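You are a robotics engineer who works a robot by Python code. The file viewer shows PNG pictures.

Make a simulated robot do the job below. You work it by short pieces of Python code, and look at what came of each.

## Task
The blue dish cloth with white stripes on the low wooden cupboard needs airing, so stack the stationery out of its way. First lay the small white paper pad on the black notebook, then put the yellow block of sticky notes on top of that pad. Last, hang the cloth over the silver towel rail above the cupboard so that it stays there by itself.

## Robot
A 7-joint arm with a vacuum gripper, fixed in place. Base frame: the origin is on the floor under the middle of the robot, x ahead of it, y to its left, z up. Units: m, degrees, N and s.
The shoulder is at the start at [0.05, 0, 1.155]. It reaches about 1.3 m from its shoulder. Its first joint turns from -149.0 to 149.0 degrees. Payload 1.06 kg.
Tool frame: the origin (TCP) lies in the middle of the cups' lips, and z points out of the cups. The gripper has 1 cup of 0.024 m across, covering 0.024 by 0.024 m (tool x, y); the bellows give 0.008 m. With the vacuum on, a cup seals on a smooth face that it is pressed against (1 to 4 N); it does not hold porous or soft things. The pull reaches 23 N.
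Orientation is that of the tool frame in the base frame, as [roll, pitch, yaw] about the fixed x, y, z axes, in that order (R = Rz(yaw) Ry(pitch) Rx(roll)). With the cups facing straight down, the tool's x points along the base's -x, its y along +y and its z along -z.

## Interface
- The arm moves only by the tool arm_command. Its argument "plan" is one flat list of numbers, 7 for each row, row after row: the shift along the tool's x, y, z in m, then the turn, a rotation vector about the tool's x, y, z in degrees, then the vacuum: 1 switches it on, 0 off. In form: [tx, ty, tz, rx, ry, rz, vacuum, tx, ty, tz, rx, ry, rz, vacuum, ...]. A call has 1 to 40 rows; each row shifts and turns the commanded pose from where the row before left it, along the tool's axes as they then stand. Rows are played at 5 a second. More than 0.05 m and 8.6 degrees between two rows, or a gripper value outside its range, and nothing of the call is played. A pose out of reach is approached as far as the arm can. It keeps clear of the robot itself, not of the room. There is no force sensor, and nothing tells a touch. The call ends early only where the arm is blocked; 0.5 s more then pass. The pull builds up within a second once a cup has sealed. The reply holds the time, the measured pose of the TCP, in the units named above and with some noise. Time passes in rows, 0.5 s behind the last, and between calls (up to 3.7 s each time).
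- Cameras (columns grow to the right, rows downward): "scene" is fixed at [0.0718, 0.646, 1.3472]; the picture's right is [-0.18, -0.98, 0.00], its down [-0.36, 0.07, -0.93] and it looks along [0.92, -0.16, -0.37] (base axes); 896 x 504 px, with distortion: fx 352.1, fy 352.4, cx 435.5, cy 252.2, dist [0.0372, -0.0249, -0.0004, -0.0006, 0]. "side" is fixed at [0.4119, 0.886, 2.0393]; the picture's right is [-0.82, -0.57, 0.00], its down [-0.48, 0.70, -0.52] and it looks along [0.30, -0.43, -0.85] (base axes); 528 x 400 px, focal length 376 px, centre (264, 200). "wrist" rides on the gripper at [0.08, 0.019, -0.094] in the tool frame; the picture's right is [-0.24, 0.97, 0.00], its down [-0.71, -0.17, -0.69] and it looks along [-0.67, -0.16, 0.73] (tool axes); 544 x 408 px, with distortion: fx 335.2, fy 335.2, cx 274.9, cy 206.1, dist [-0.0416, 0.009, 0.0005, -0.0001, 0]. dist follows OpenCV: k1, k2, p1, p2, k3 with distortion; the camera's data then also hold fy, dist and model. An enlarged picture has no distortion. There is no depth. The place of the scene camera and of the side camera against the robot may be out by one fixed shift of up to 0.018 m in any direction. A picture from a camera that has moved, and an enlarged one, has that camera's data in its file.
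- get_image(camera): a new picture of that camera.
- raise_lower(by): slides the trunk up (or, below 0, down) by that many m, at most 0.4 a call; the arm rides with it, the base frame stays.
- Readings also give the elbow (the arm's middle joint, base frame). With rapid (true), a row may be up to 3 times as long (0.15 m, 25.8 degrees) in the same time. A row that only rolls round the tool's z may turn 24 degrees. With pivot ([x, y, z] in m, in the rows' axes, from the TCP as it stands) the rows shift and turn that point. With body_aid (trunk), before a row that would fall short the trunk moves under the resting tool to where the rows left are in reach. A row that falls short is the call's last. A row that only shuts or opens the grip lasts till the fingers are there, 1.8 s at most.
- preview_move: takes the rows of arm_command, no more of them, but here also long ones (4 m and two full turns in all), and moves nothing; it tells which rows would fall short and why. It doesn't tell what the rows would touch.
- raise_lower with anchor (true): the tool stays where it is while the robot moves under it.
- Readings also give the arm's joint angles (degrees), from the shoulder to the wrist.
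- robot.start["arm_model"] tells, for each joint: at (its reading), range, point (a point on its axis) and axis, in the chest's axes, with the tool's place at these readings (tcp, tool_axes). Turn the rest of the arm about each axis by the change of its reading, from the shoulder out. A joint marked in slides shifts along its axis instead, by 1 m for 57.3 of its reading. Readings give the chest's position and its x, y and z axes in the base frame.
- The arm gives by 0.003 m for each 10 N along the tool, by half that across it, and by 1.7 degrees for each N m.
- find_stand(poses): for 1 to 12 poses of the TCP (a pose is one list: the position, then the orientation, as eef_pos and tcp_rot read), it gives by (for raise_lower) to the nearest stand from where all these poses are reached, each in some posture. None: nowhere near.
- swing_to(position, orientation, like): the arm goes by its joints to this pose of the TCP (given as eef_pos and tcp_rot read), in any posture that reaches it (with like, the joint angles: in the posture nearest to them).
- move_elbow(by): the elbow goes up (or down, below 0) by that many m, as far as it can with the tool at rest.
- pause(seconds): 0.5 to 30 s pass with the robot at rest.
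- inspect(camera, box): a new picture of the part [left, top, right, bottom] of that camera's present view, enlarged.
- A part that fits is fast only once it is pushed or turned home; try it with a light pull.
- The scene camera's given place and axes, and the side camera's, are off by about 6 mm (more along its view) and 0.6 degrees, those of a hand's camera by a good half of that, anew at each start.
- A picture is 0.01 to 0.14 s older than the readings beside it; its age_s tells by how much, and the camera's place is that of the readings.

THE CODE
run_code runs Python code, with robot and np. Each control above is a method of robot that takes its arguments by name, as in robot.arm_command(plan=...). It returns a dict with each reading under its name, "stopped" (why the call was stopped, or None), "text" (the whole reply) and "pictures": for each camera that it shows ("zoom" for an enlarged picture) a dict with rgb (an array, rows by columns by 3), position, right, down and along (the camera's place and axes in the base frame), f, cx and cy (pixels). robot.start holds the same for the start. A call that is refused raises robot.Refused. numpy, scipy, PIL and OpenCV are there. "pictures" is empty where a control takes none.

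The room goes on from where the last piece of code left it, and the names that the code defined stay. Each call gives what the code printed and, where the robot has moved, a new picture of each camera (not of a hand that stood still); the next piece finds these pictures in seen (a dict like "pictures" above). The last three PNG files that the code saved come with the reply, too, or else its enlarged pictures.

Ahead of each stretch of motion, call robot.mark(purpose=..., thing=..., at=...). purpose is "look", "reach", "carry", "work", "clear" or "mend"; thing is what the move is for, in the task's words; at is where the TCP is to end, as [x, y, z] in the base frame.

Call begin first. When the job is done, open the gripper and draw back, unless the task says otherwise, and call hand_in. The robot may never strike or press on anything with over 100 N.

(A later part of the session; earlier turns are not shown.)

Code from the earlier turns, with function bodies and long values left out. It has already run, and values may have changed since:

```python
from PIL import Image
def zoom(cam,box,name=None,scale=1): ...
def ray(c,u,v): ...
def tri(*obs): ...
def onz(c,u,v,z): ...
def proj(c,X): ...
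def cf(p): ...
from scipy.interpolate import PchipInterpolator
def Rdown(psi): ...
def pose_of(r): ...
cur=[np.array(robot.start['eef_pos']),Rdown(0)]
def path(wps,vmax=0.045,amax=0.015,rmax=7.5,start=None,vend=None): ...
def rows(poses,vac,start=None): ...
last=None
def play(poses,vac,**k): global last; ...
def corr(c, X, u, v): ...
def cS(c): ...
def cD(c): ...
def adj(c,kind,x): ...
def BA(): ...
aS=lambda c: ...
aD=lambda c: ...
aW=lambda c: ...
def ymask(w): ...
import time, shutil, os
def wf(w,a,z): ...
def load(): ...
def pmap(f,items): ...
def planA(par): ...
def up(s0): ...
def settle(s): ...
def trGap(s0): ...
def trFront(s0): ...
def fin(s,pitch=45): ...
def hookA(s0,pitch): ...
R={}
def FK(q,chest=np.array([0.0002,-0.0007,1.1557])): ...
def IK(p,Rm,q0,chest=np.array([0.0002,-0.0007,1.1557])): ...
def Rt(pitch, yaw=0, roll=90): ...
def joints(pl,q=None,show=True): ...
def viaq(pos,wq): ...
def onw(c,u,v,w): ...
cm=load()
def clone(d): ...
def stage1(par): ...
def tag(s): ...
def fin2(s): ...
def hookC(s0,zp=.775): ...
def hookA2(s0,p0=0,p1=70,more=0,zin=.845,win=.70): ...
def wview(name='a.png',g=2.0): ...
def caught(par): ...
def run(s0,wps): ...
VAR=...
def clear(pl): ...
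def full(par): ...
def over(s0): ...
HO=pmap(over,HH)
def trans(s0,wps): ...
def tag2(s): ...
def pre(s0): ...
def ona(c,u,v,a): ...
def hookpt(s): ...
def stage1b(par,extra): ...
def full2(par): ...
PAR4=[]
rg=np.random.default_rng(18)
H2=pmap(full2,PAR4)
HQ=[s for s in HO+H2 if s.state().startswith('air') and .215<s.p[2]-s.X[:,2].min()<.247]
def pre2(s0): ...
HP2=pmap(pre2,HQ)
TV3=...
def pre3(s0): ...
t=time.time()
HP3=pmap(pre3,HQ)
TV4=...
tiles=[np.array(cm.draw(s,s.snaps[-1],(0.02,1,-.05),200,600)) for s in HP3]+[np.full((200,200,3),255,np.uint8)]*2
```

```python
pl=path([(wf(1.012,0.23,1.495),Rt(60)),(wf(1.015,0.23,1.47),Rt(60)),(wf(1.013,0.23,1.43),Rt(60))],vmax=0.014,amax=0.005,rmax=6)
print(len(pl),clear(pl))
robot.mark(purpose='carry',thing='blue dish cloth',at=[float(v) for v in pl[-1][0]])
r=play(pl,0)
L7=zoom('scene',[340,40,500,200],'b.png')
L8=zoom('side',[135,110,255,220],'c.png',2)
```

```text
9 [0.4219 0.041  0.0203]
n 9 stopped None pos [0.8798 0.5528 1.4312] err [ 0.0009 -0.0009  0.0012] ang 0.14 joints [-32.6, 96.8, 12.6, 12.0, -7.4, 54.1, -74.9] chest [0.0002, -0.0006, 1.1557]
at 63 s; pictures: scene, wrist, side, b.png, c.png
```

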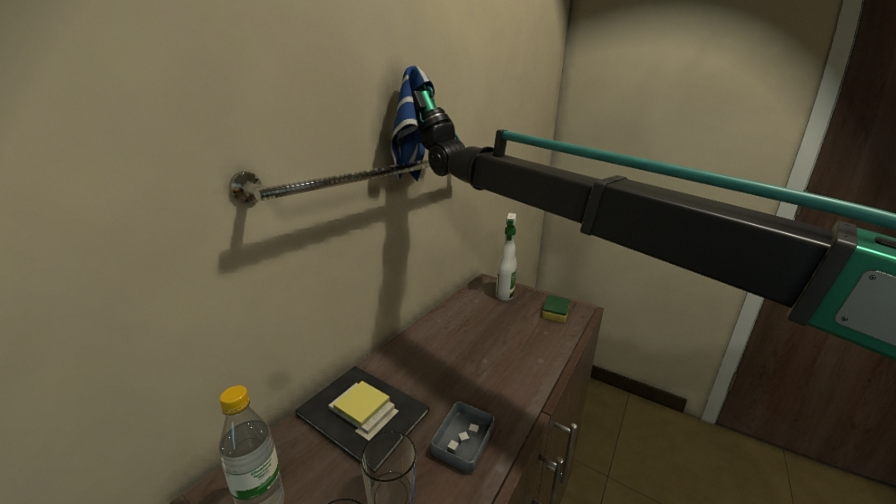

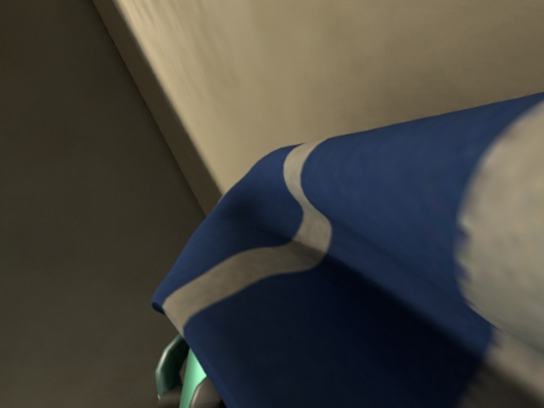

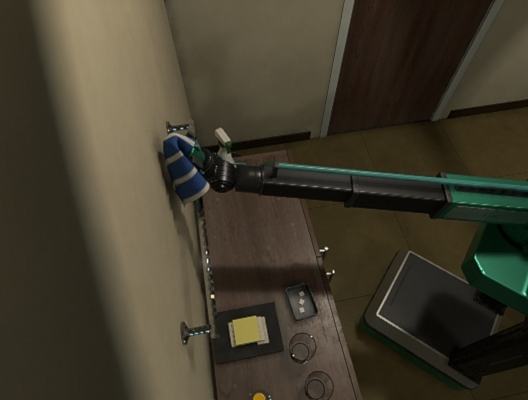

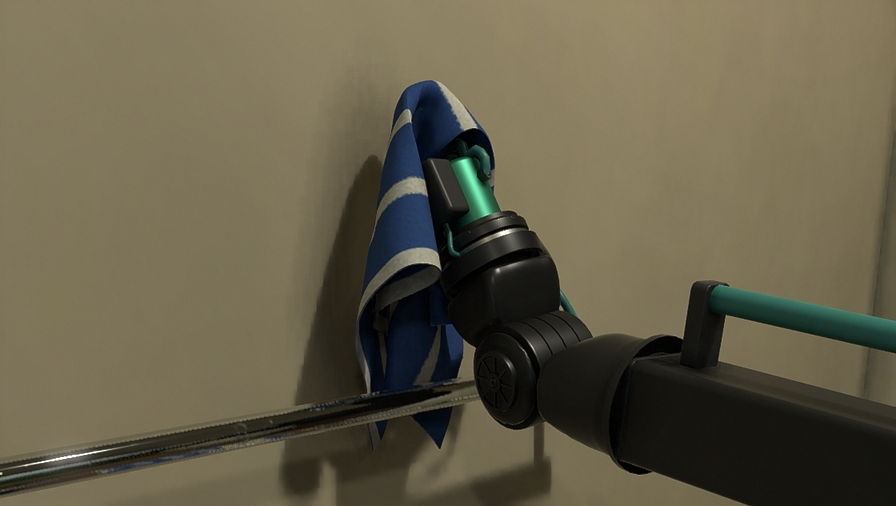

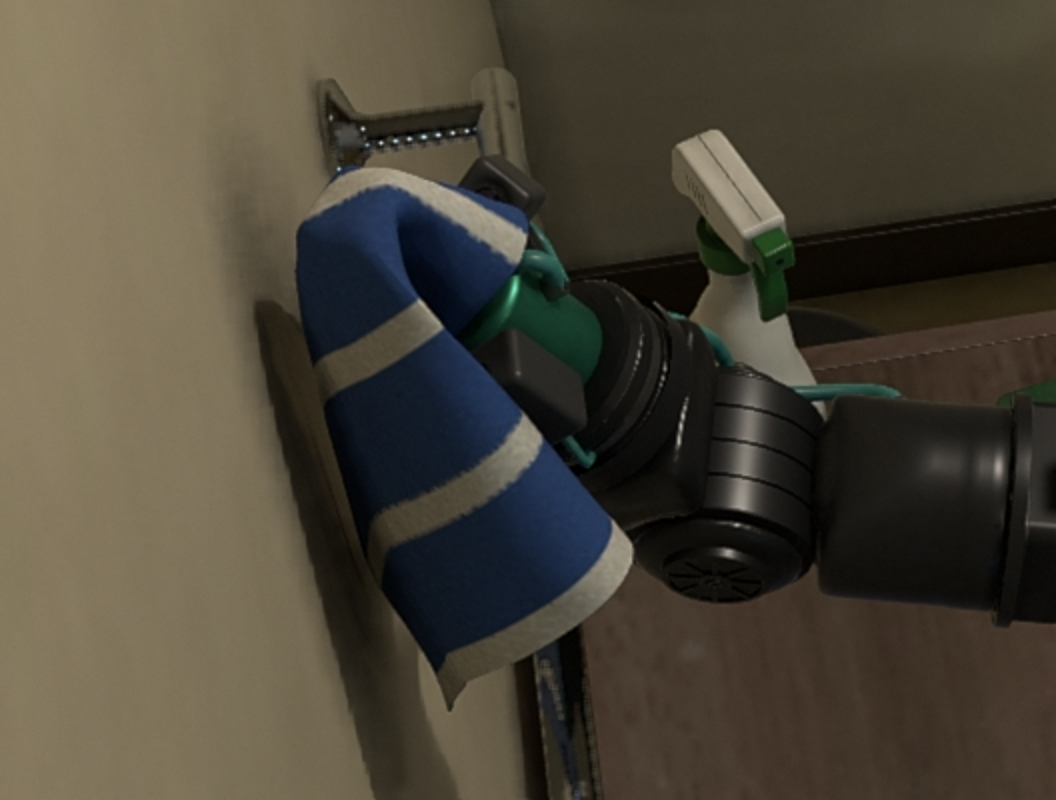

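```python
pl=path([(wf(0.975,0.23,1.355),Rt(60)),(wf(0.937,0.23,1.292),Rt(60))],vmax=0.014,amax=0.005,rmax=6)
print(len(pl),clear(pl))
robot.mark(purpose='carry',thing='blue dish cloth',at=[float(v) for v in pl[-1][0]])
r=play(pl,0)
L7=zoom('scene',[350,110,510,260],'b.png')
L8=zoom('side',[160,130,270,230],'c.png',2)
```

```text
14 [0.2839 0.0449 0.0111]
n 14 stopped None pos [0.8248 0.4996 1.2919] err [-0.0004 -0.0003 -0.0001] ang 0.14 joints [-31.4, 87.9, 10.3, 9.7, -7.4, 63.1, -74.9] chest [0.0002, -0.0005, 1.1557]
at 66 s; pictures: scene, wrist, side, b.png, c.png
```

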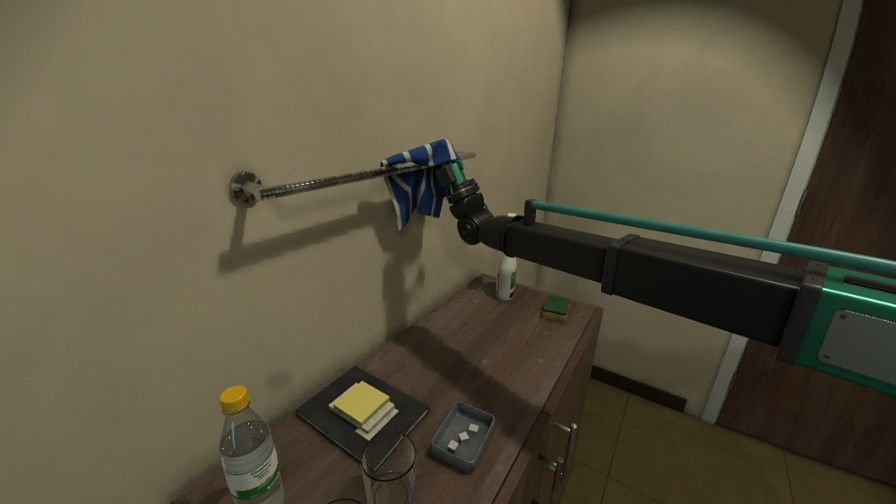

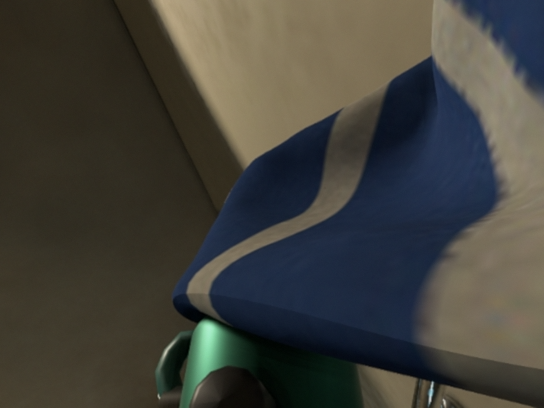

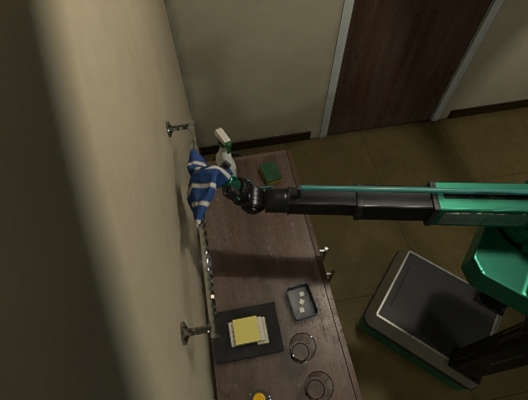

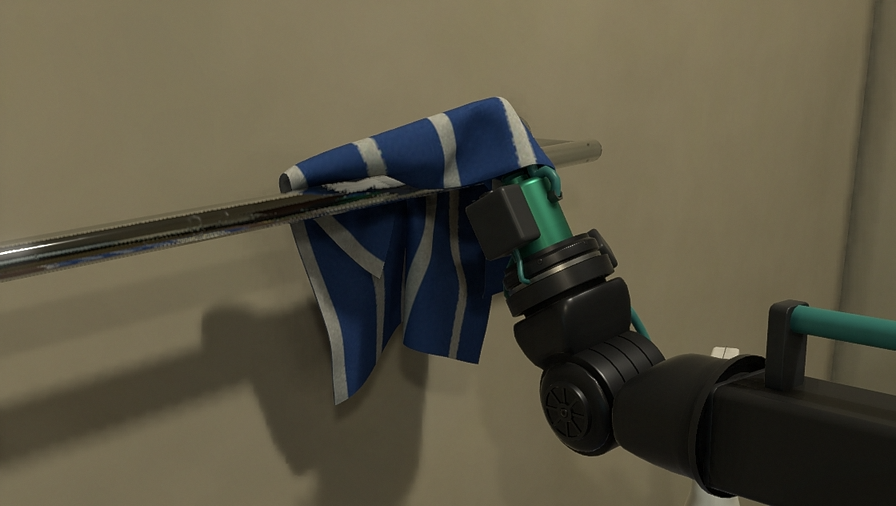

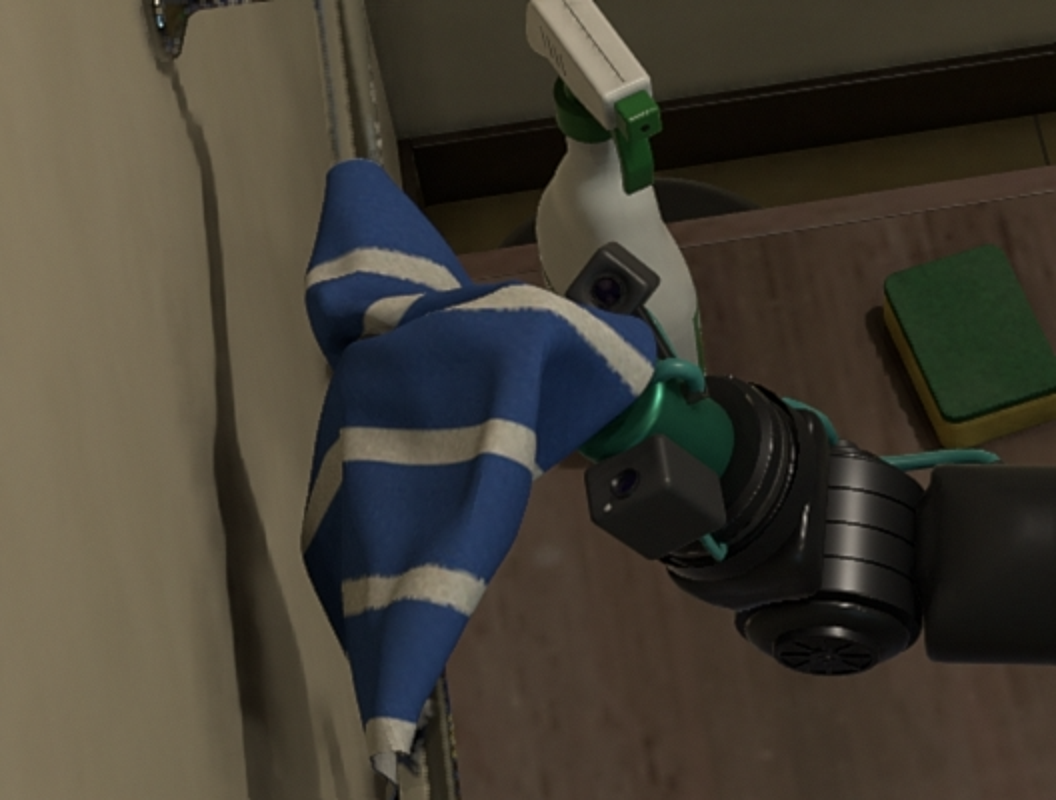

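```python
N5=zoom('scene',[372,130,472,238],'a.png')
Image.open('a.png').crop((170,0,730,506)).resize((1120,1012),Image.BICUBIC).point(lambda v:min(255,int(v*1.6))).save('a.png')
for n,u,v in [('rear left',335,406),('rear right',478,364),('rear mid',402,343),('front left corner',382,277),('left on rail',283,183),('right piece',484,298)]:
    print(n,[onw(aS(L7),u,v,w) for w in(.995,1.015,1.04)])
print('ends on rail',cf(onz(aD(L8),385/2,760/2,1.262)),cf(onz(aD(L8),352/2,163/2,1.262)))
Wc=wview('b.png',1.6)
```

```text
rear left [array([0.995 , 0.1462, 1.1084]), array([1.015 , 0.1689, 1.0984]), array([1.04  , 0.1973, 1.086 ])]
rear right [array([0.995 , 0.3116, 1.0974]), array([1.015 , 0.341 , 1.0871]), array([1.04  , 0.3778, 1.0741])]
rear mid [array([0.995 , 0.2182, 1.1346]), array([1.015 , 0.2439, 1.1257]), array([1.04  , 0.2759, 1.1147])]
front left corner [array([0.995, 0.198, 1.184]), array([1.015 , 0.2228, 1.1772]), array([1.04  , 0.2539, 1.1686])]
left on rail [array([0.995 , 0.1085, 1.2548]), array([1.015 , 0.1297, 1.2508]), array([1.04  , 0.1562, 1.2459])]
right piece [array([0.995, 0.319, 1.147]), array([1.015 , 0.3487, 1.1386]), array([1.04  , 0.3859, 1.1281])]
ends on rail [0.9922 0.1009 1.262 ] [0.9818 0.3287 1.262 ]
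at 67 s; pictures: a.png, b.png
```

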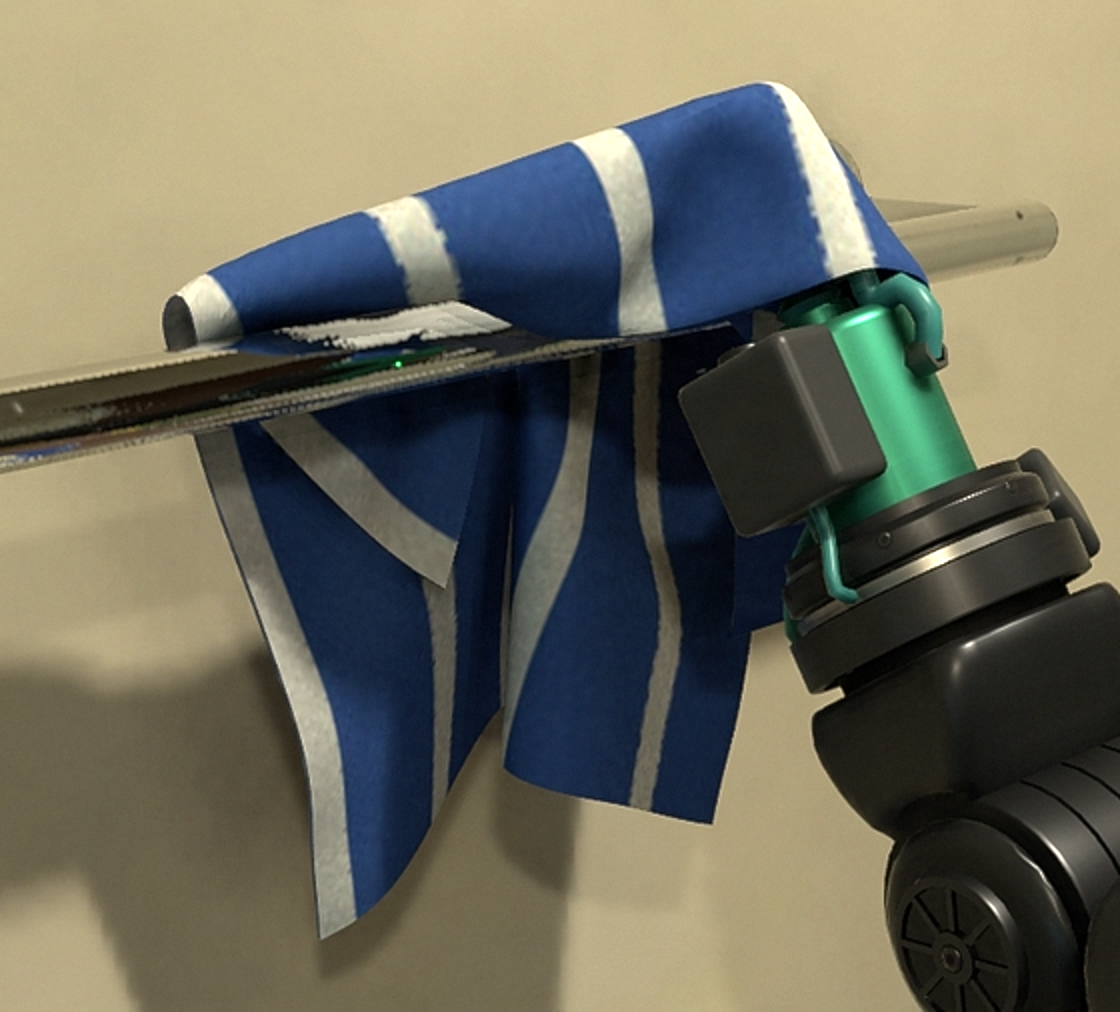

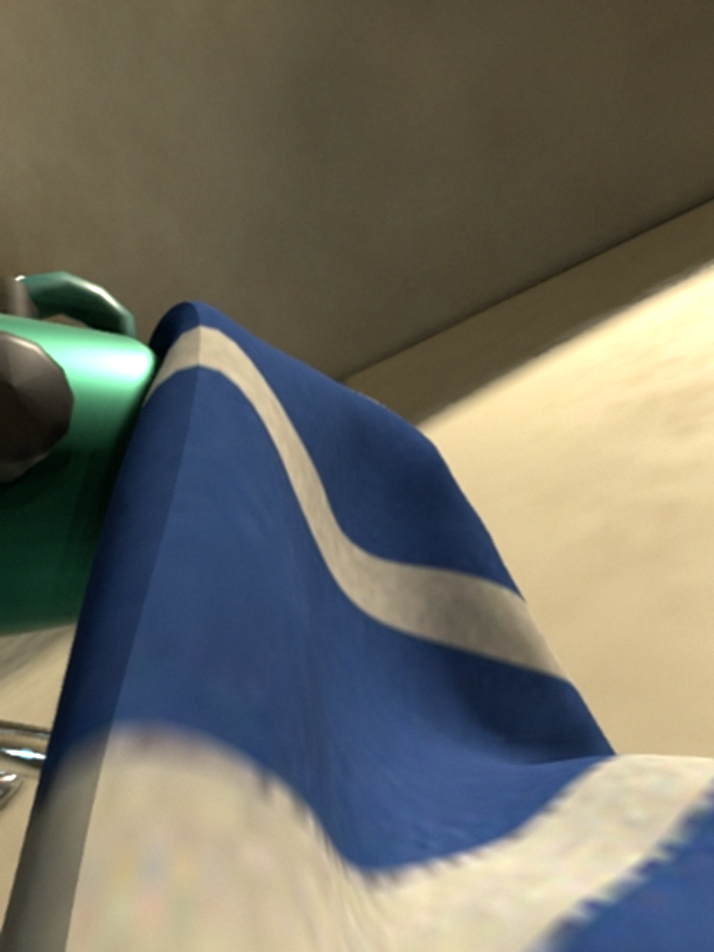

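```python
def guided(a):
    s0,rb=a;s=clone(s0);s.snaps=[];N=s.N
    iF=int(round(.13/s.h));ids=[0,(N-1)*N,N-1,N*N-1,iF*N,iF*N+N-1]
    o=np.array([0,-.03,0])
    T1=np.array([[1.005,.19,1.275],[1.025,.19,1.205],[1.005 if rb else .975,.275,1.275],[1.02,.275,1.2],[.975,.135,1.33],[.985,.31,1.33]])+o
    T2=np.array([[.997,.20,1.183],[1.012,.165,1.10],[.996,.31,1.147] if rb else [.968,.285,1.155],[1.0,.318,1.095],[.992,.10,1.265],[.984,.329,1.262]])+o
    def go(p,Ta,Tb,T,k):
        p0=s.p.copy();n=int(T/s.dt)
        for i in range(n):
            f=(i+1)/n;f=f*f*(3-2*f)
            if k:s.V[ids]+=s.dt*np.clip(k*(Ta+(Tb-Ta)*f-s.X[ids])-60*s.V[ids],-300,300)
            s.step(p0+(np.array(p)-p0)*f,s.u)
    s.move((1.012,.2,1.50),cm.U(60),v=.12,snap=False)
    up_=np.array([0,0,.07])
    go((1.012,.2,1.50),s.X[ids].copy(),T1+up_,.6,6000);go((1.013,.2,1.43),T1+up_,T1,.6,6000)
    Tm=(T1+T2)/2;Tm[4:,2]=1.275;Tm[:4,2]-=.02
    go((.975,.2,1.355),T1,Tm,.7,6000);go((.937,.2,1.292),Tm,T2,.7,6000);go(s.p.copy(),T2,T2,.3,6000);s.move(s.p,T=.5)
    s.dev=np.linalg.norm(s.X[ids]-T2,axis=1);return s
t=time.time();GF=pmap(guided,[(s,i%3!=0) for i,s in enumerate(HQ)]+[(s,i%3==0) for i,s in enumerate(HQ)][:9]);print(time.time()-t)
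for s in GF:print(np.round(s.dev,3),int(100*(s.X[:,0]>.982).mean()),round(hookpt(s),3),s.selfc)
GG=[s for s in GF if s.dev.max()<.045 and hookpt(s)>0.08];print(len(GG))
tiles=[np.vstack([np.array(cm.draw(s,s.snaps[-1],v,200,620)) for v in((0.02,1,-.05),(.47,.62,-.12))]) for s in GG[:14]]
tiles+=[np.full((400,200,3),255,np.uint8)]*(14-len(tiles))
Image.fromarray(np.vstack([np.hstack(tiles[:7]),np.hstack(tiles[7:14])])).save('a.png')
```

```text
78.91646194458008
[0.041 0.021 0.037 0.04  0.016 0.019] 49 0.142 True
[0.062 0.021 0.116 0.013 0.02  0.01 ] 52 0.12 True
[0.036 0.016 0.088 0.041 0.019 0.028] 54 0.12 False
[0.074 0.04  0.053 0.065 0.027 0.032] 51 0.144 True
[0.065 0.021 0.065 0.01  0.039 0.032] 61 0.117 True
[0.092 0.029 0.089 0.033 0.026 0.03 ] 56 0.125 True
[0.069 0.051 0.024 0.018 0.038 0.008] 54 0.12 False
[0.153 0.325 0.297 0.275 0.295 0.443] 69 -1 True
[0.017 0.009 0.08  0.035 0.02  0.015] 66 0.143 False
[0.073 0.02  0.051 0.033 0.013 0.029] 55 0.125 True
[0.079 0.011 0.044 0.041 0.024 0.015] 52 0.12 True
[0.385 0.298 0.344 0.293 0.4   0.451] 74 -1 True
[0.053 0.016 0.025 0.012 0.012 0.031] 51 0.125 True
[0.059 0.035 0.067 0.041 0.018 0.023] 53 0.133 False
[0.077 0.018 0.1   0.026 0.014 0.01 ] 59 0.09 True
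[0.045 0.008 0.028 0.026 0.027 0.009] 59 0.143 False
[0.041 0.024 0.08  0.01  0.023 0.009] 57 0.128 True
[0.076 0.024 0.08  0.022 0.016 0.032] 56 0.105 True
[0.025 0.035 0.021 0.021 0.032 0.047] 47 0.15 False
[0.046 0.018 0.084 0.055 0.019 0.014] 47 0.142 True
[0.063 0.045 0.014 0.017 0.028 0.01 ] 60 0.105 True
[0.06  0.009 0.106 0.039 0.031 0.023] 64 0.112 False
[0.066 0.026 0.096 0.053 0.017 0.013] 52 0.137 True
[0.045 0.023 0.025 0.001 0.062 0.021] 59 0.117 True
[0.086 0.019 0.033 0.016 0.016 0.02 ] 52 0.125 True
[0.411 0.301 0.345 0.293 0.475 0.446] 52 -1 False
[0.034 0.005 0.035 0.048 0.019 0.015] 52 0.128 True
[0.015 0.007 0.058 0.028 0.019 0.008] 59 0.136 False
2
at 67 s; pictures: a.png
```

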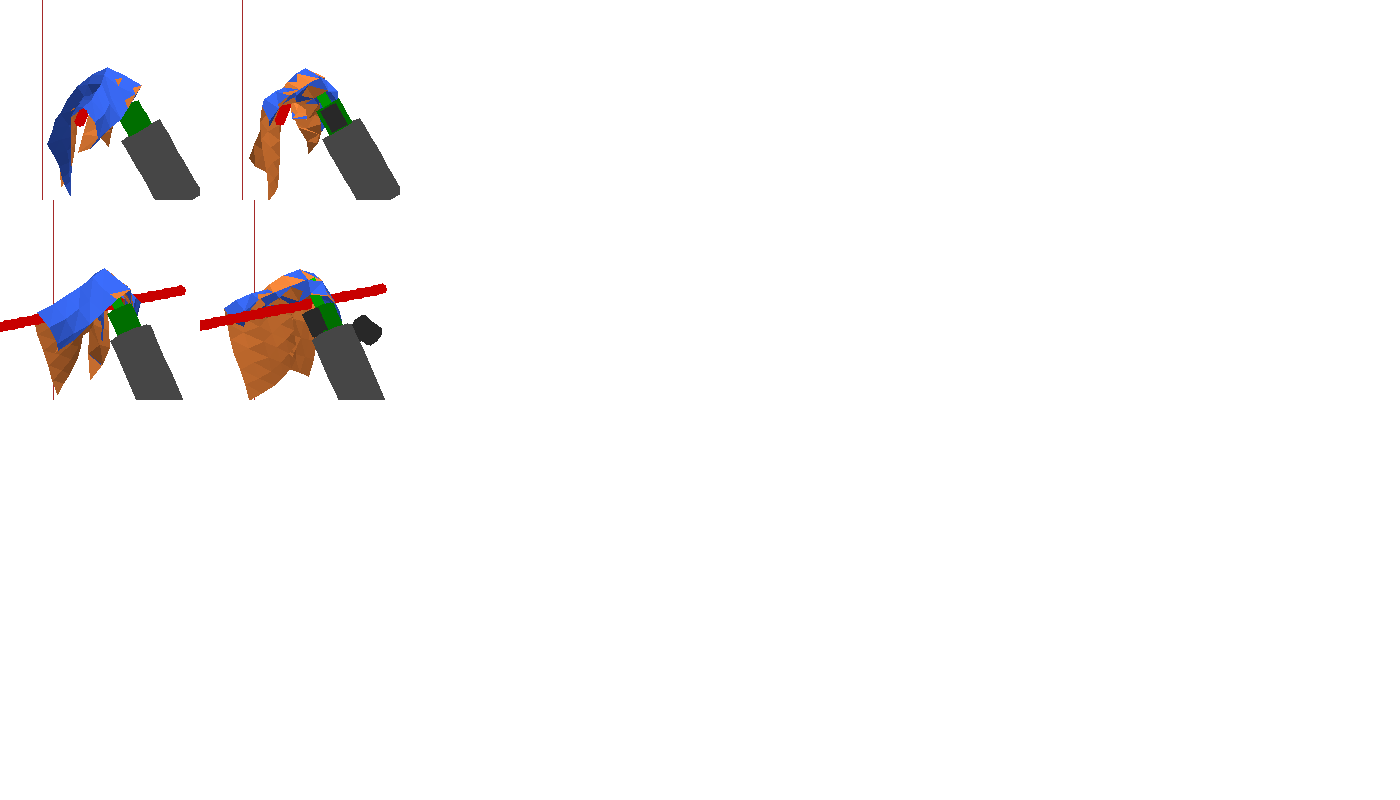

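```python
GG=[s for s in GF if hookpt(s)>0.08 and (s.X[:,0]>.982).mean()>=.525];print(len(GG),[int(100*(s.X[:,0]>.982).mean()) for s in GG],[int(s.X[0,0]>.982) for s in GG])
t=time.time()
for w0 in(.925,.905,.885,.865):
    wps=[(w0+.003,1.28,60),(w0,1.245,52),(w0+.012,1.222,0),(w0-.015,1.195,-25),(w0-.10,1.18,-25)]
    R[w0]=pmap(lambda s:trans(s,wps),GG);print(w0,round(time.time()-t),[tag2(s) for s in R[w0]])
cm.sheet(R[.885][:8],'a.png',views=((.47,.62,-.12),),size=170)
```

```text
16 [54, 61, 56, 54, 66, 55, 53, 59, 59, 57, 56, 60, 64, 52, 59, 59] [0, 1, 1, 1, 1, 0, 1, 0, 1, 1, 1, 1, 1, 1, 1, 1]
0.925 45 ['52/47(14,11)', 'FELL', '47/53(11,14)', '48/51(14,13)', '43/56(11,17)', '54/45(15,11)', '47/53(13,13)', '62/37(17,8)', '52/47(13,12)', '58/41(13,8)', '49/50(12,11)', 'FELL', '51/48(13,8)', '44/55(11,11)', '55/45(14,10)', '65/34(16,10)']
0.905 88 ['48/51(13,13)', '49/51(12,11)', 'FELL', 'FELL', '36/63(17,20)', '54/45(14,10)', '36/64(9,18)', '57/42(16,8)', '49/50(12,12)', '45/54(12,14)', '47/52(12,13)', '48/51(12,11)', '49/50(14,12)', '37/62(14,23)', '50/50(12,12)', '57/42(14,13)']
0.885 127 ['49/50(16,16)', '42/57(11,14)', 'FELL', 'FELL', 'FELL', '53/46(14,12)', 'FELL', '54/45(14,12)', '49/50(13,14)', '46/53(11,16)', '38/61(13,16)', '43/56(11,14)', '45/54(13,15)', 'FELL', '43/56(15,15)', '41/58(17,17)']
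0.865 173 ['42/57(19,19)', '40/60(15,17)', 'FELL', 'FELL', 'FELL', '52/47(14,11)', 'FELL', '55/44(15,10)', '34/65(9,18)', '45/54(15,16)', '39/60(18,18)', '47/52(12,11)', '44/55(12,14)', 'FELL', '49/51(15,14)', '42/57(15,17)']
at 67 s; pictures: a.png
```

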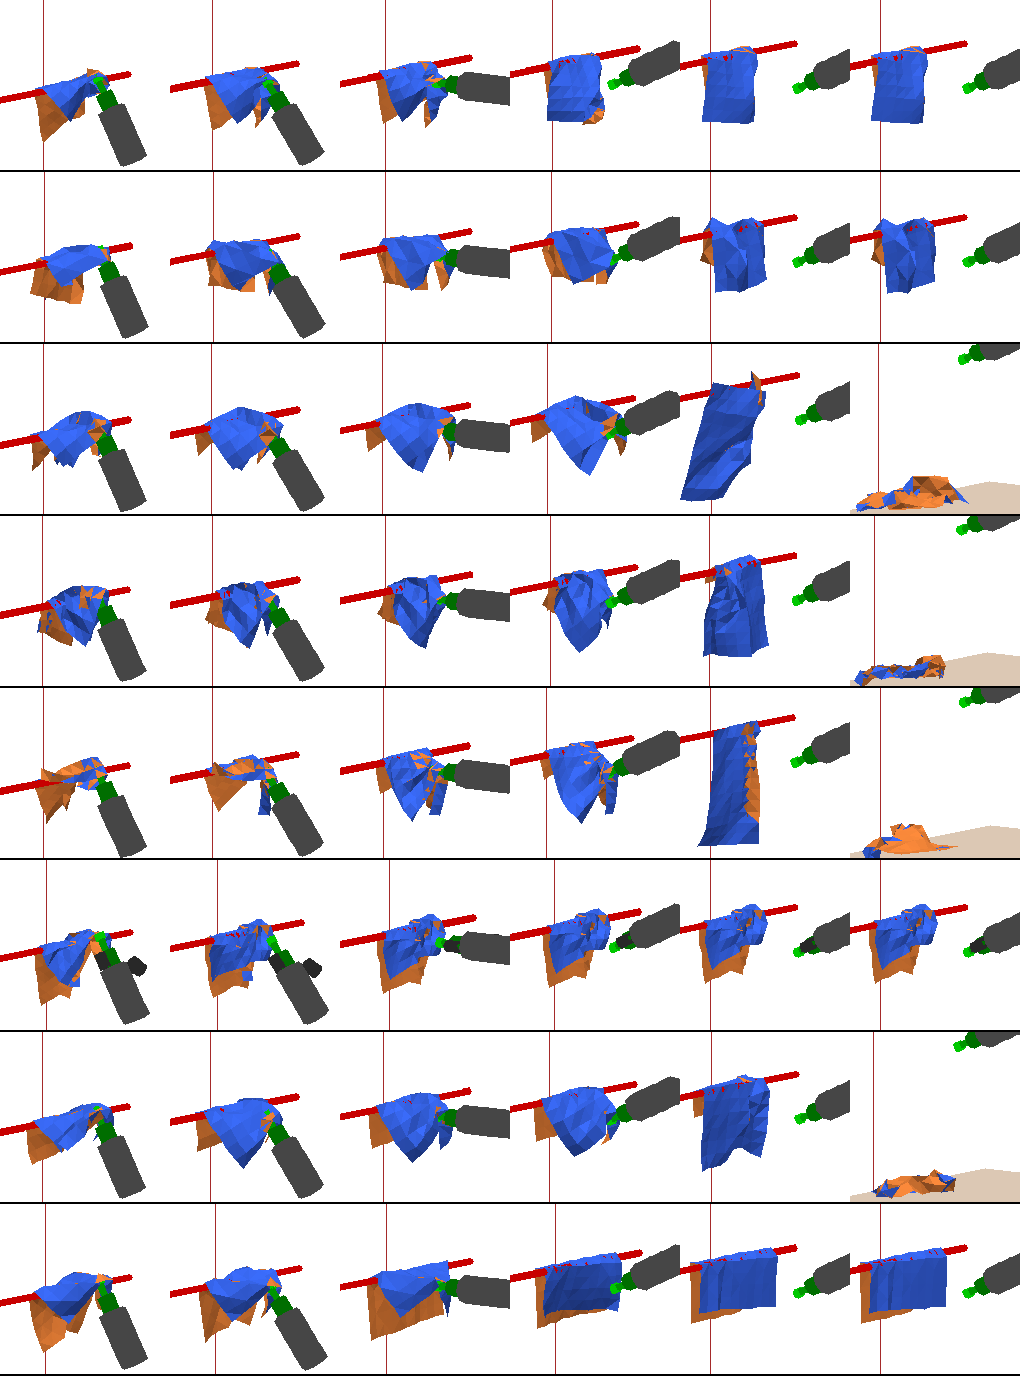

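```python
pl=path([(wf(0.916,0.23,1.279),Rt(60)),(wf(0.907,0.23,1.255),Rt(58))],vmax=0.01,amax=0.004,rmax=6)
robot.mark(purpose='carry',thing='blue dish cloth',at=[float(v) for v in pl[-1][0]])
r=play(pl,0)
def views():
    global L7,L8
    L7=zoom('scene',[372,135,482,245],'a.png')
    Image.open('a.png').crop((170,0,730,506)).resize((1120,1012),Image.BICUBIC).point(lambda v:min(255,int(v*1.6))).save('a.png')
    L8=zoom('side',[165,135,270,235],'c.png',2)
views();Wc=wview('b.png',1.6)
```

```text
n 7 stopped None pos [0.8051 0.4799 1.2551] err [0.0011 0.0012 0.0001] ang 0.24 joints [-30.8, 85.4, 9.4, 8.8, -8.4, 63.7, -74.4] chest [0.0002, -0.0005, 1.1557]
at 70 s; pictures: scene, wrist, side, a.png, c.png, b.png
```

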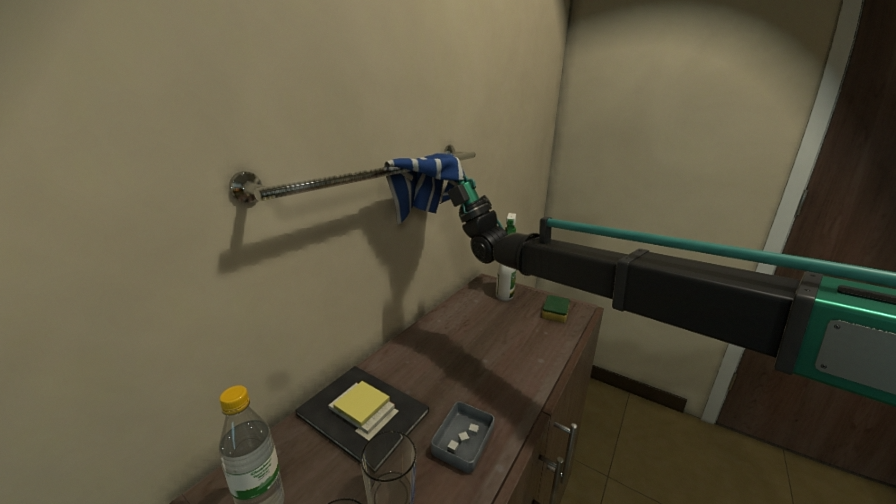

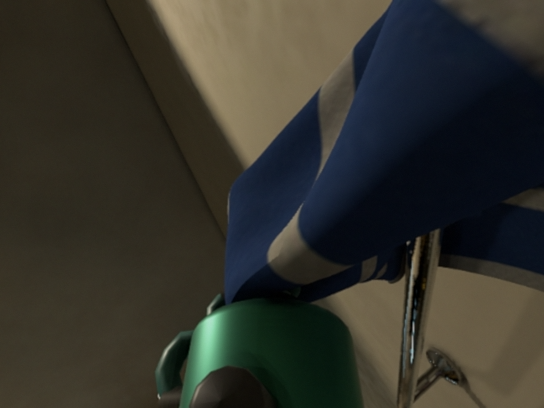

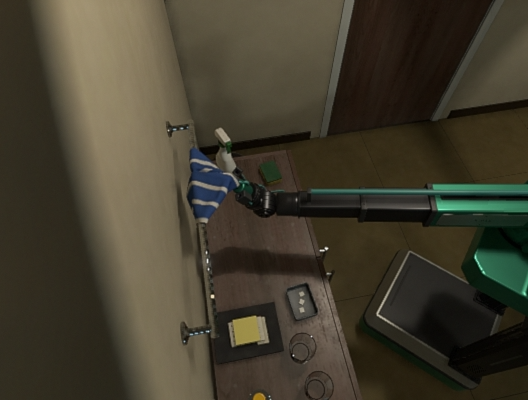

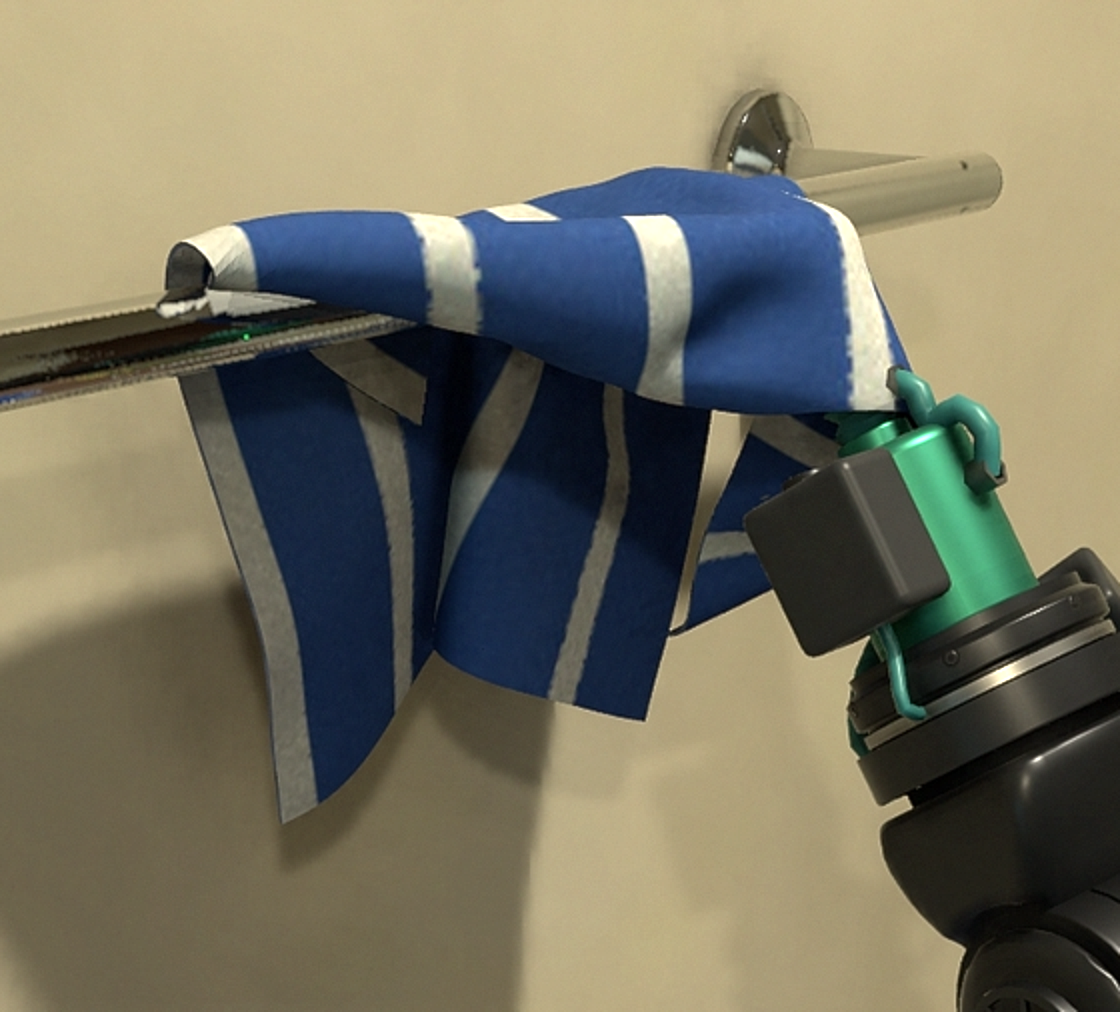

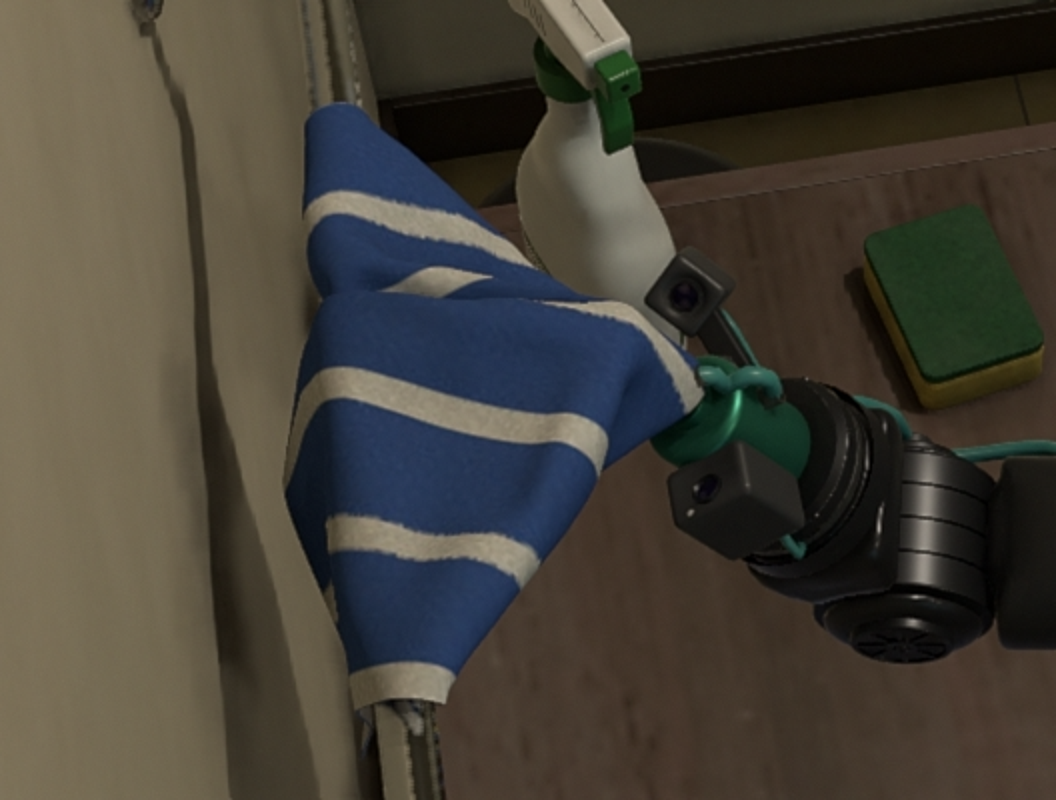

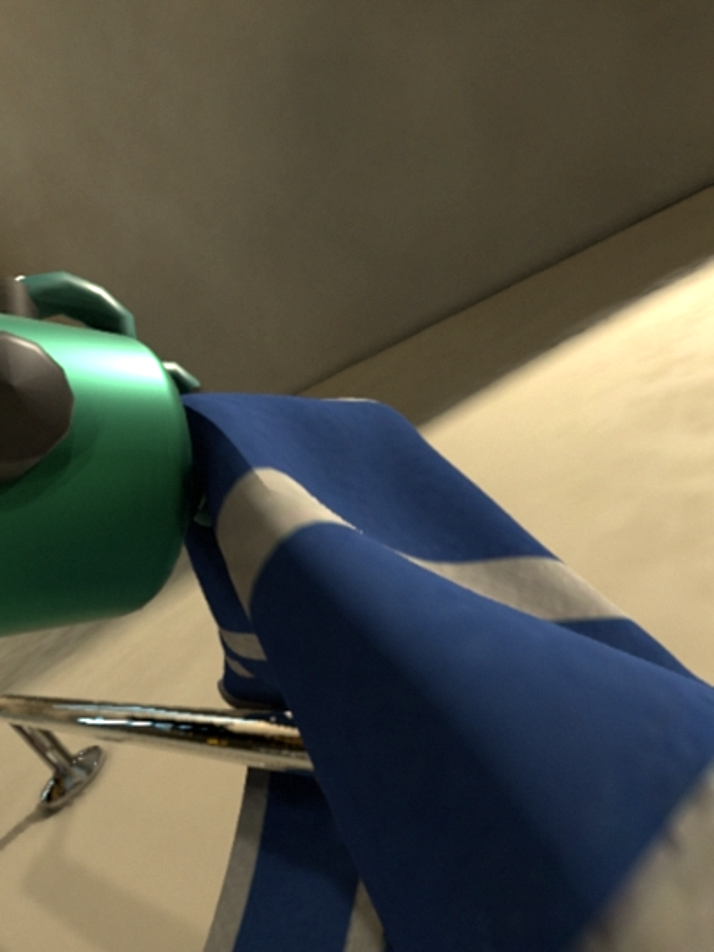

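```python
q0=np.array(last['joint angles'])
n=15;u=np.arange(1,n+1)/n;us=u*0.65+0.35*(u*u*(3-2*u))
tipf=PchipInterpolator([0,.3,.65,1],[cf(cur[0]),[.912,.23,1.24],[.922,.23,1.222],[.915,.23,1.205]])
pos=[wf(*tipf(x)) for x in us]
j5=np.full(n,q0[4]);j6=q0[5]+(-30-q0[5])*us;j7=q0[6]+(-80-q0[6])*us
pl,qs=viaq(pos,np.c_[j5,j6,j7])
rw=np.array(rows(pl,0)).reshape(-1,7)
print([round(np.degrees(np.arcsin(Rm[2,2]))) for p,Rm in pl],np.linalg.norm(rw[:,3:6],axis=1).max(),clear(pl))
robot.mark(purpose='carry',thing='blue dish cloth',at=[float(v) for v in pl[-1][0]])
r=play(pl,0)
views();Wc=wview('b.png',1.6)
```

```text
[54, 49, 44, 39, 33, 27, 21, 15, 9, 3, -2, -8, -12, -17, -20] 6.11796503348401 [0.2555 0.1537 0.0854]
n 15 stopped None pos [0.8087 0.4852 1.2047] err [-0.0009  0.0008 -0.0003] ang 0.12 joints [-33.5, 99.2, 7.5, 6.9, -8.3, -29.9, -80.1] chest [0.0002, -0.0006, 1.1557]
at 74 s; pictures: scene, wrist, side, a.png, c.png, b.png
```

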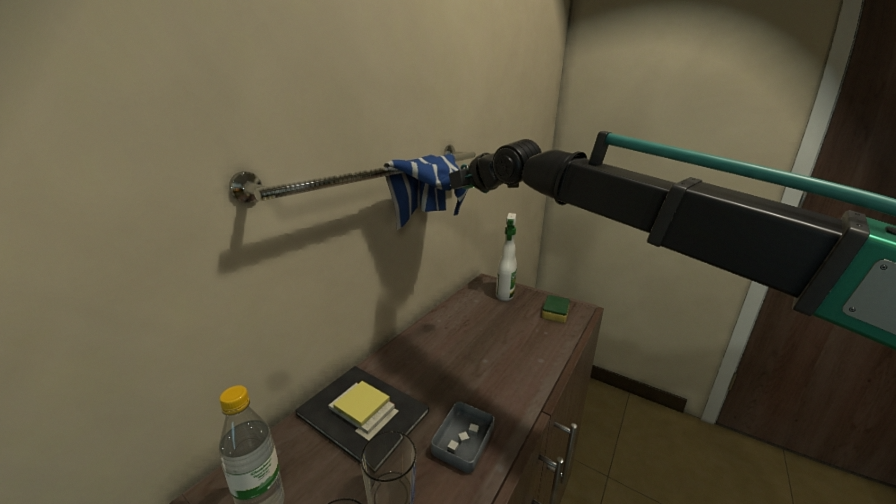

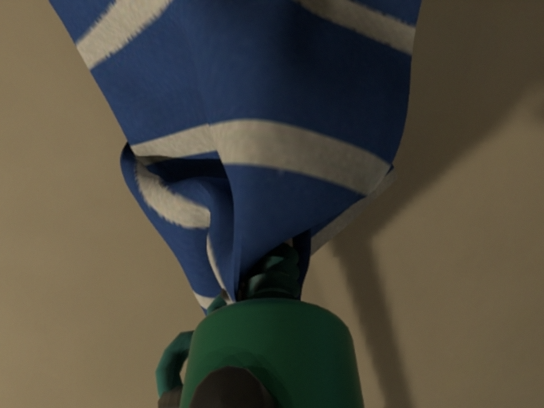

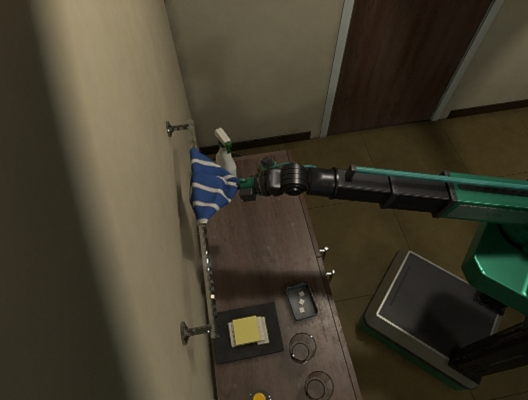

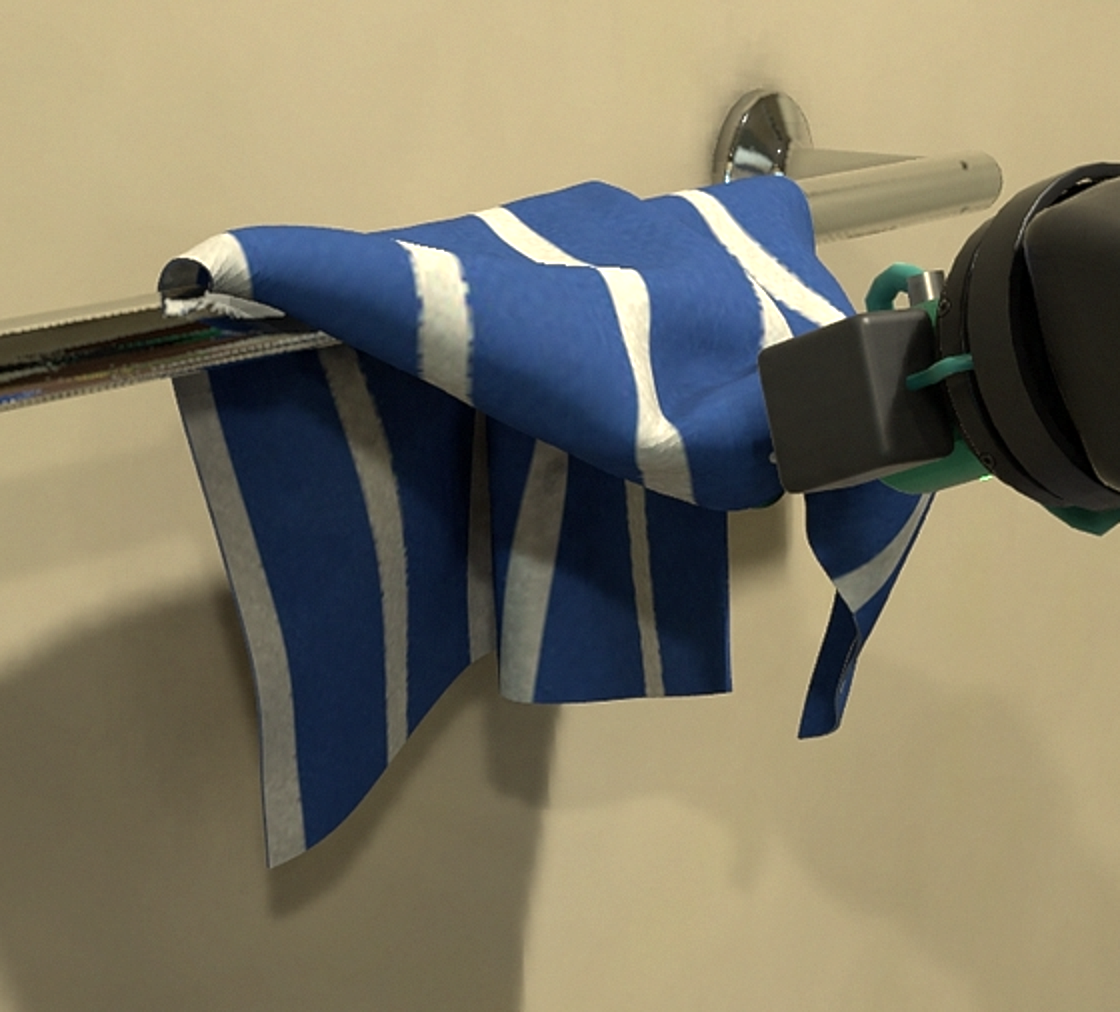

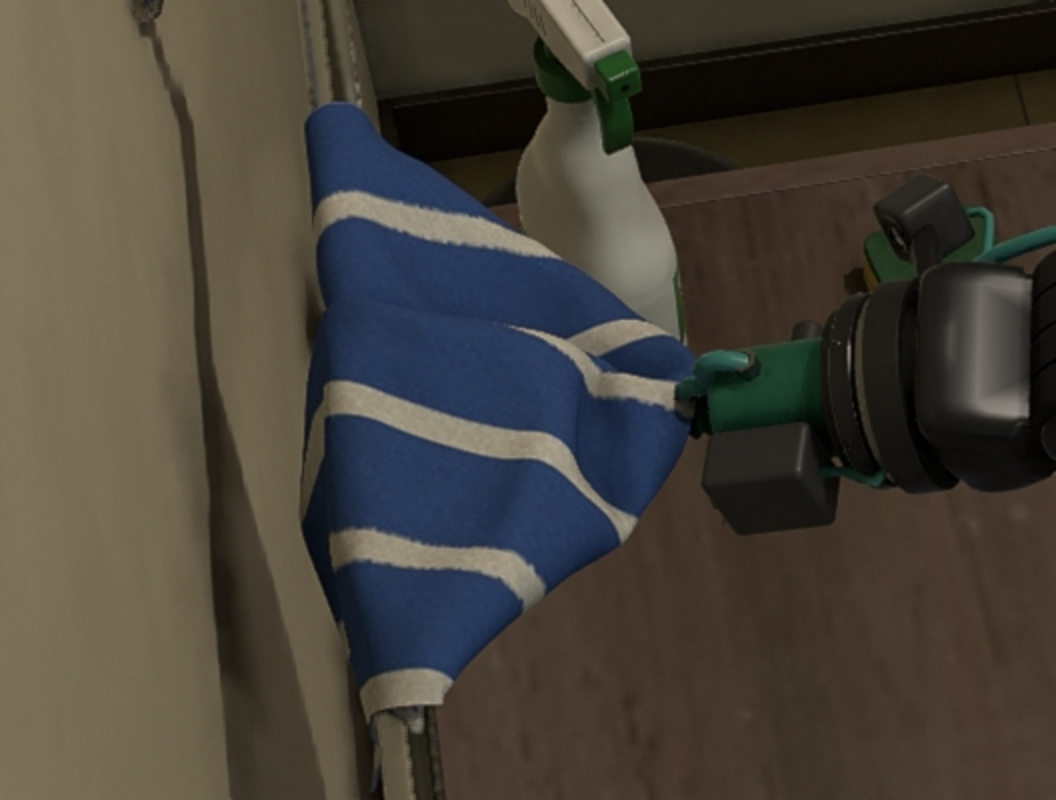

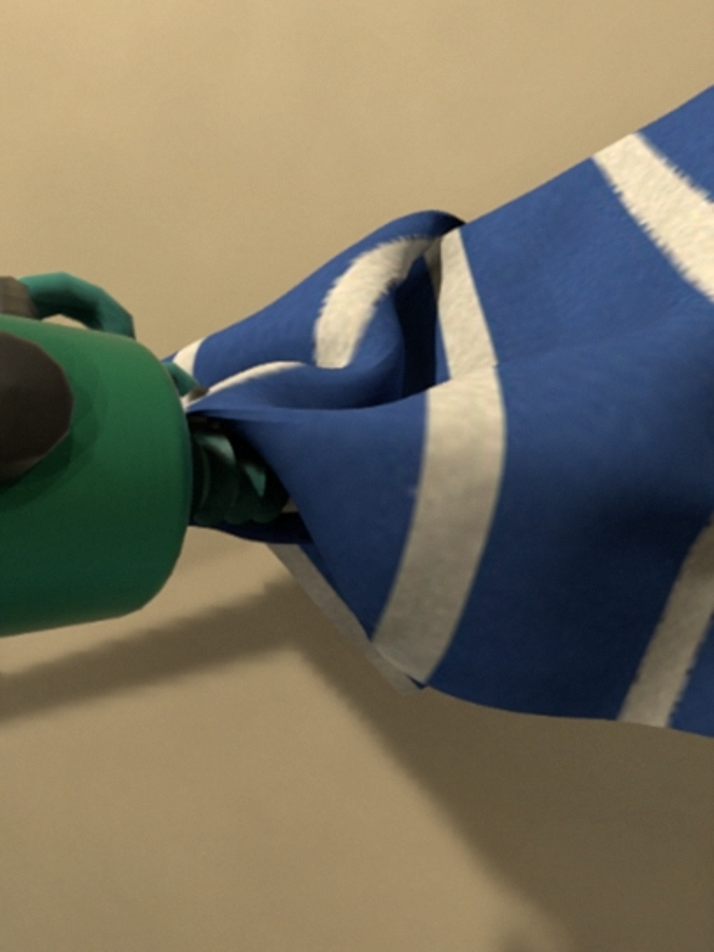

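```python
def mid(s0):
    s=clone(s0)
    for w,z,p in [(.916,1.279,60),(.907,1.255,58),(.92,1.225,10),(.915,1.205,-20)]:s.move((w,.2,z),cm.U(p),v=.1,snap=False)
    return s
t=time.time();GM=pmap(mid,[s for s in GF if hookpt(s)>.08])
GM=[s for s in GM if tag2(s)=='TOOL'];print(len(GM),[int(100*(s.X[:,0]>.982).mean()) for s in GM])
RV={'r1':[(.82,1.18,-25)],'r2':[(.935,1.19,-58),(.89,1.23,-58),(.82,1.25,-58)],'r3':[(.94,1.17,-30),(.935,1.11,-30),(.84,1.10,-30)],'r4':[(.93,1.18,-55),(.90,1.165,-55),(.82,1.17,-55)]}
for nm,w in RV.items():
    R[nm]=pmap(lambda s:trans(s,w),GM);print(nm,round(time.time()-t),[tag2(s)[:5] for s in R[nm]])
```

```text
25 [49, 41, 51, 41, 47, 45, 43, 41, 57, 47, 45, 48, 57, 45, 47, 47, 42, 46, 55, 48, 40, 53, 45, 44, 56]
r1 62 ['48/51', '44/55', '47/52', '40/59', '47/53', '45/55', '34/65', '40/59', '55/44', '49/50', '40/60', '35/65', '56/43', '36/63', '48/51', '48/51', 'FELL', '47/52', '53/46', '48/51', '37/62', '50/50', '44/56', '47/52', '63/36']
r2 99 ['49/50', '47/52', '48/51', '50/49', '52/48', '48/52', '51/48', '40/59', '53/46', '54/45', '51/49', '55/45', '63/36', '44/55', '57/42', '51/48', '56/43', '47/52', '53/46', '54/45', '39/60', 'FELL', '56/44', '45/54', '65/34']
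r3 133 ['51/48', '42/57', '48/51', '36/63', '46/54', '46/54', 'FELL', '40/59', '52/47', '52/47', '48/52', '40/60', '57/42', '43/56', '50/49', '48/51', 'FELL', '49/50', '52/47', '49/50', '42/57', '54/46', '44/56', '47/52', '59/40']
r4 169 ['48/51', '41/58', '47/52', '39/60', '48/52', '47/53', '34/65', '40/59', '51/48', '52/47', '48/52', '46/54', '57/42', '43/56', '49/50', '49/50', '40/60', '47/52', '53/46', '52/47', '40/59', '56/43', '50/50', '46/53', '65/34']
at 74 s; pictures: none, as the robot has not moved
```

```python
q0=np.array(last['joint angles'])
n=9;u=np.arange(1,n+1)/n;us=u*0.6+0.4*(u*u*(3-2*u))
p_=cf(cur[0]);pos=[wf(*(p_+(np.array([.932,.23,1.183])-p_)*x)) for x in us]
pl,qs=viaq(pos,np.c_[q0[4]+(-2-q0[4])*us,q0[5]+(-69-q0[5])*us,q0[6]+(-86-q0[6])*us])
Re=pl[-1][1];print(np.degrees(np.arcsin(Re[2,2])))
pl+=path([(wf(.90,.23,1.176),Re),(wf(.865,.23,1.18),Re)],vmax=.009,amax=.004,start=pl[-1])
rw=np.array(rows(pl,0)).reshape(-1,7);print(np.linalg.norm(rw[:,3:6],axis=1).max(),clear(pl))
robot.mark(purpose='clear',thing='blue dish cloth',at=[float(v) for v in pl[-1][0]])
r=play(pl,0)
views();Wc=wview('b.png',1.6)
```

```text
-55.932561397331256
4.722014672481383 [0.3994 0.1208 0.0478]
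n 18 stopped None pos [0.7751 0.4486 1.1812] err [ 0.0008 -0.0004  0.0012] ang 0.41 joints [-32.1, 103.9, 8.5, 7.9, -1.4, -69.6, -86.9] chest [0.0001, -0.0006, 1.1557]
at 78 s; pictures: scene, wrist, side, a.png, c.png, b.png
```

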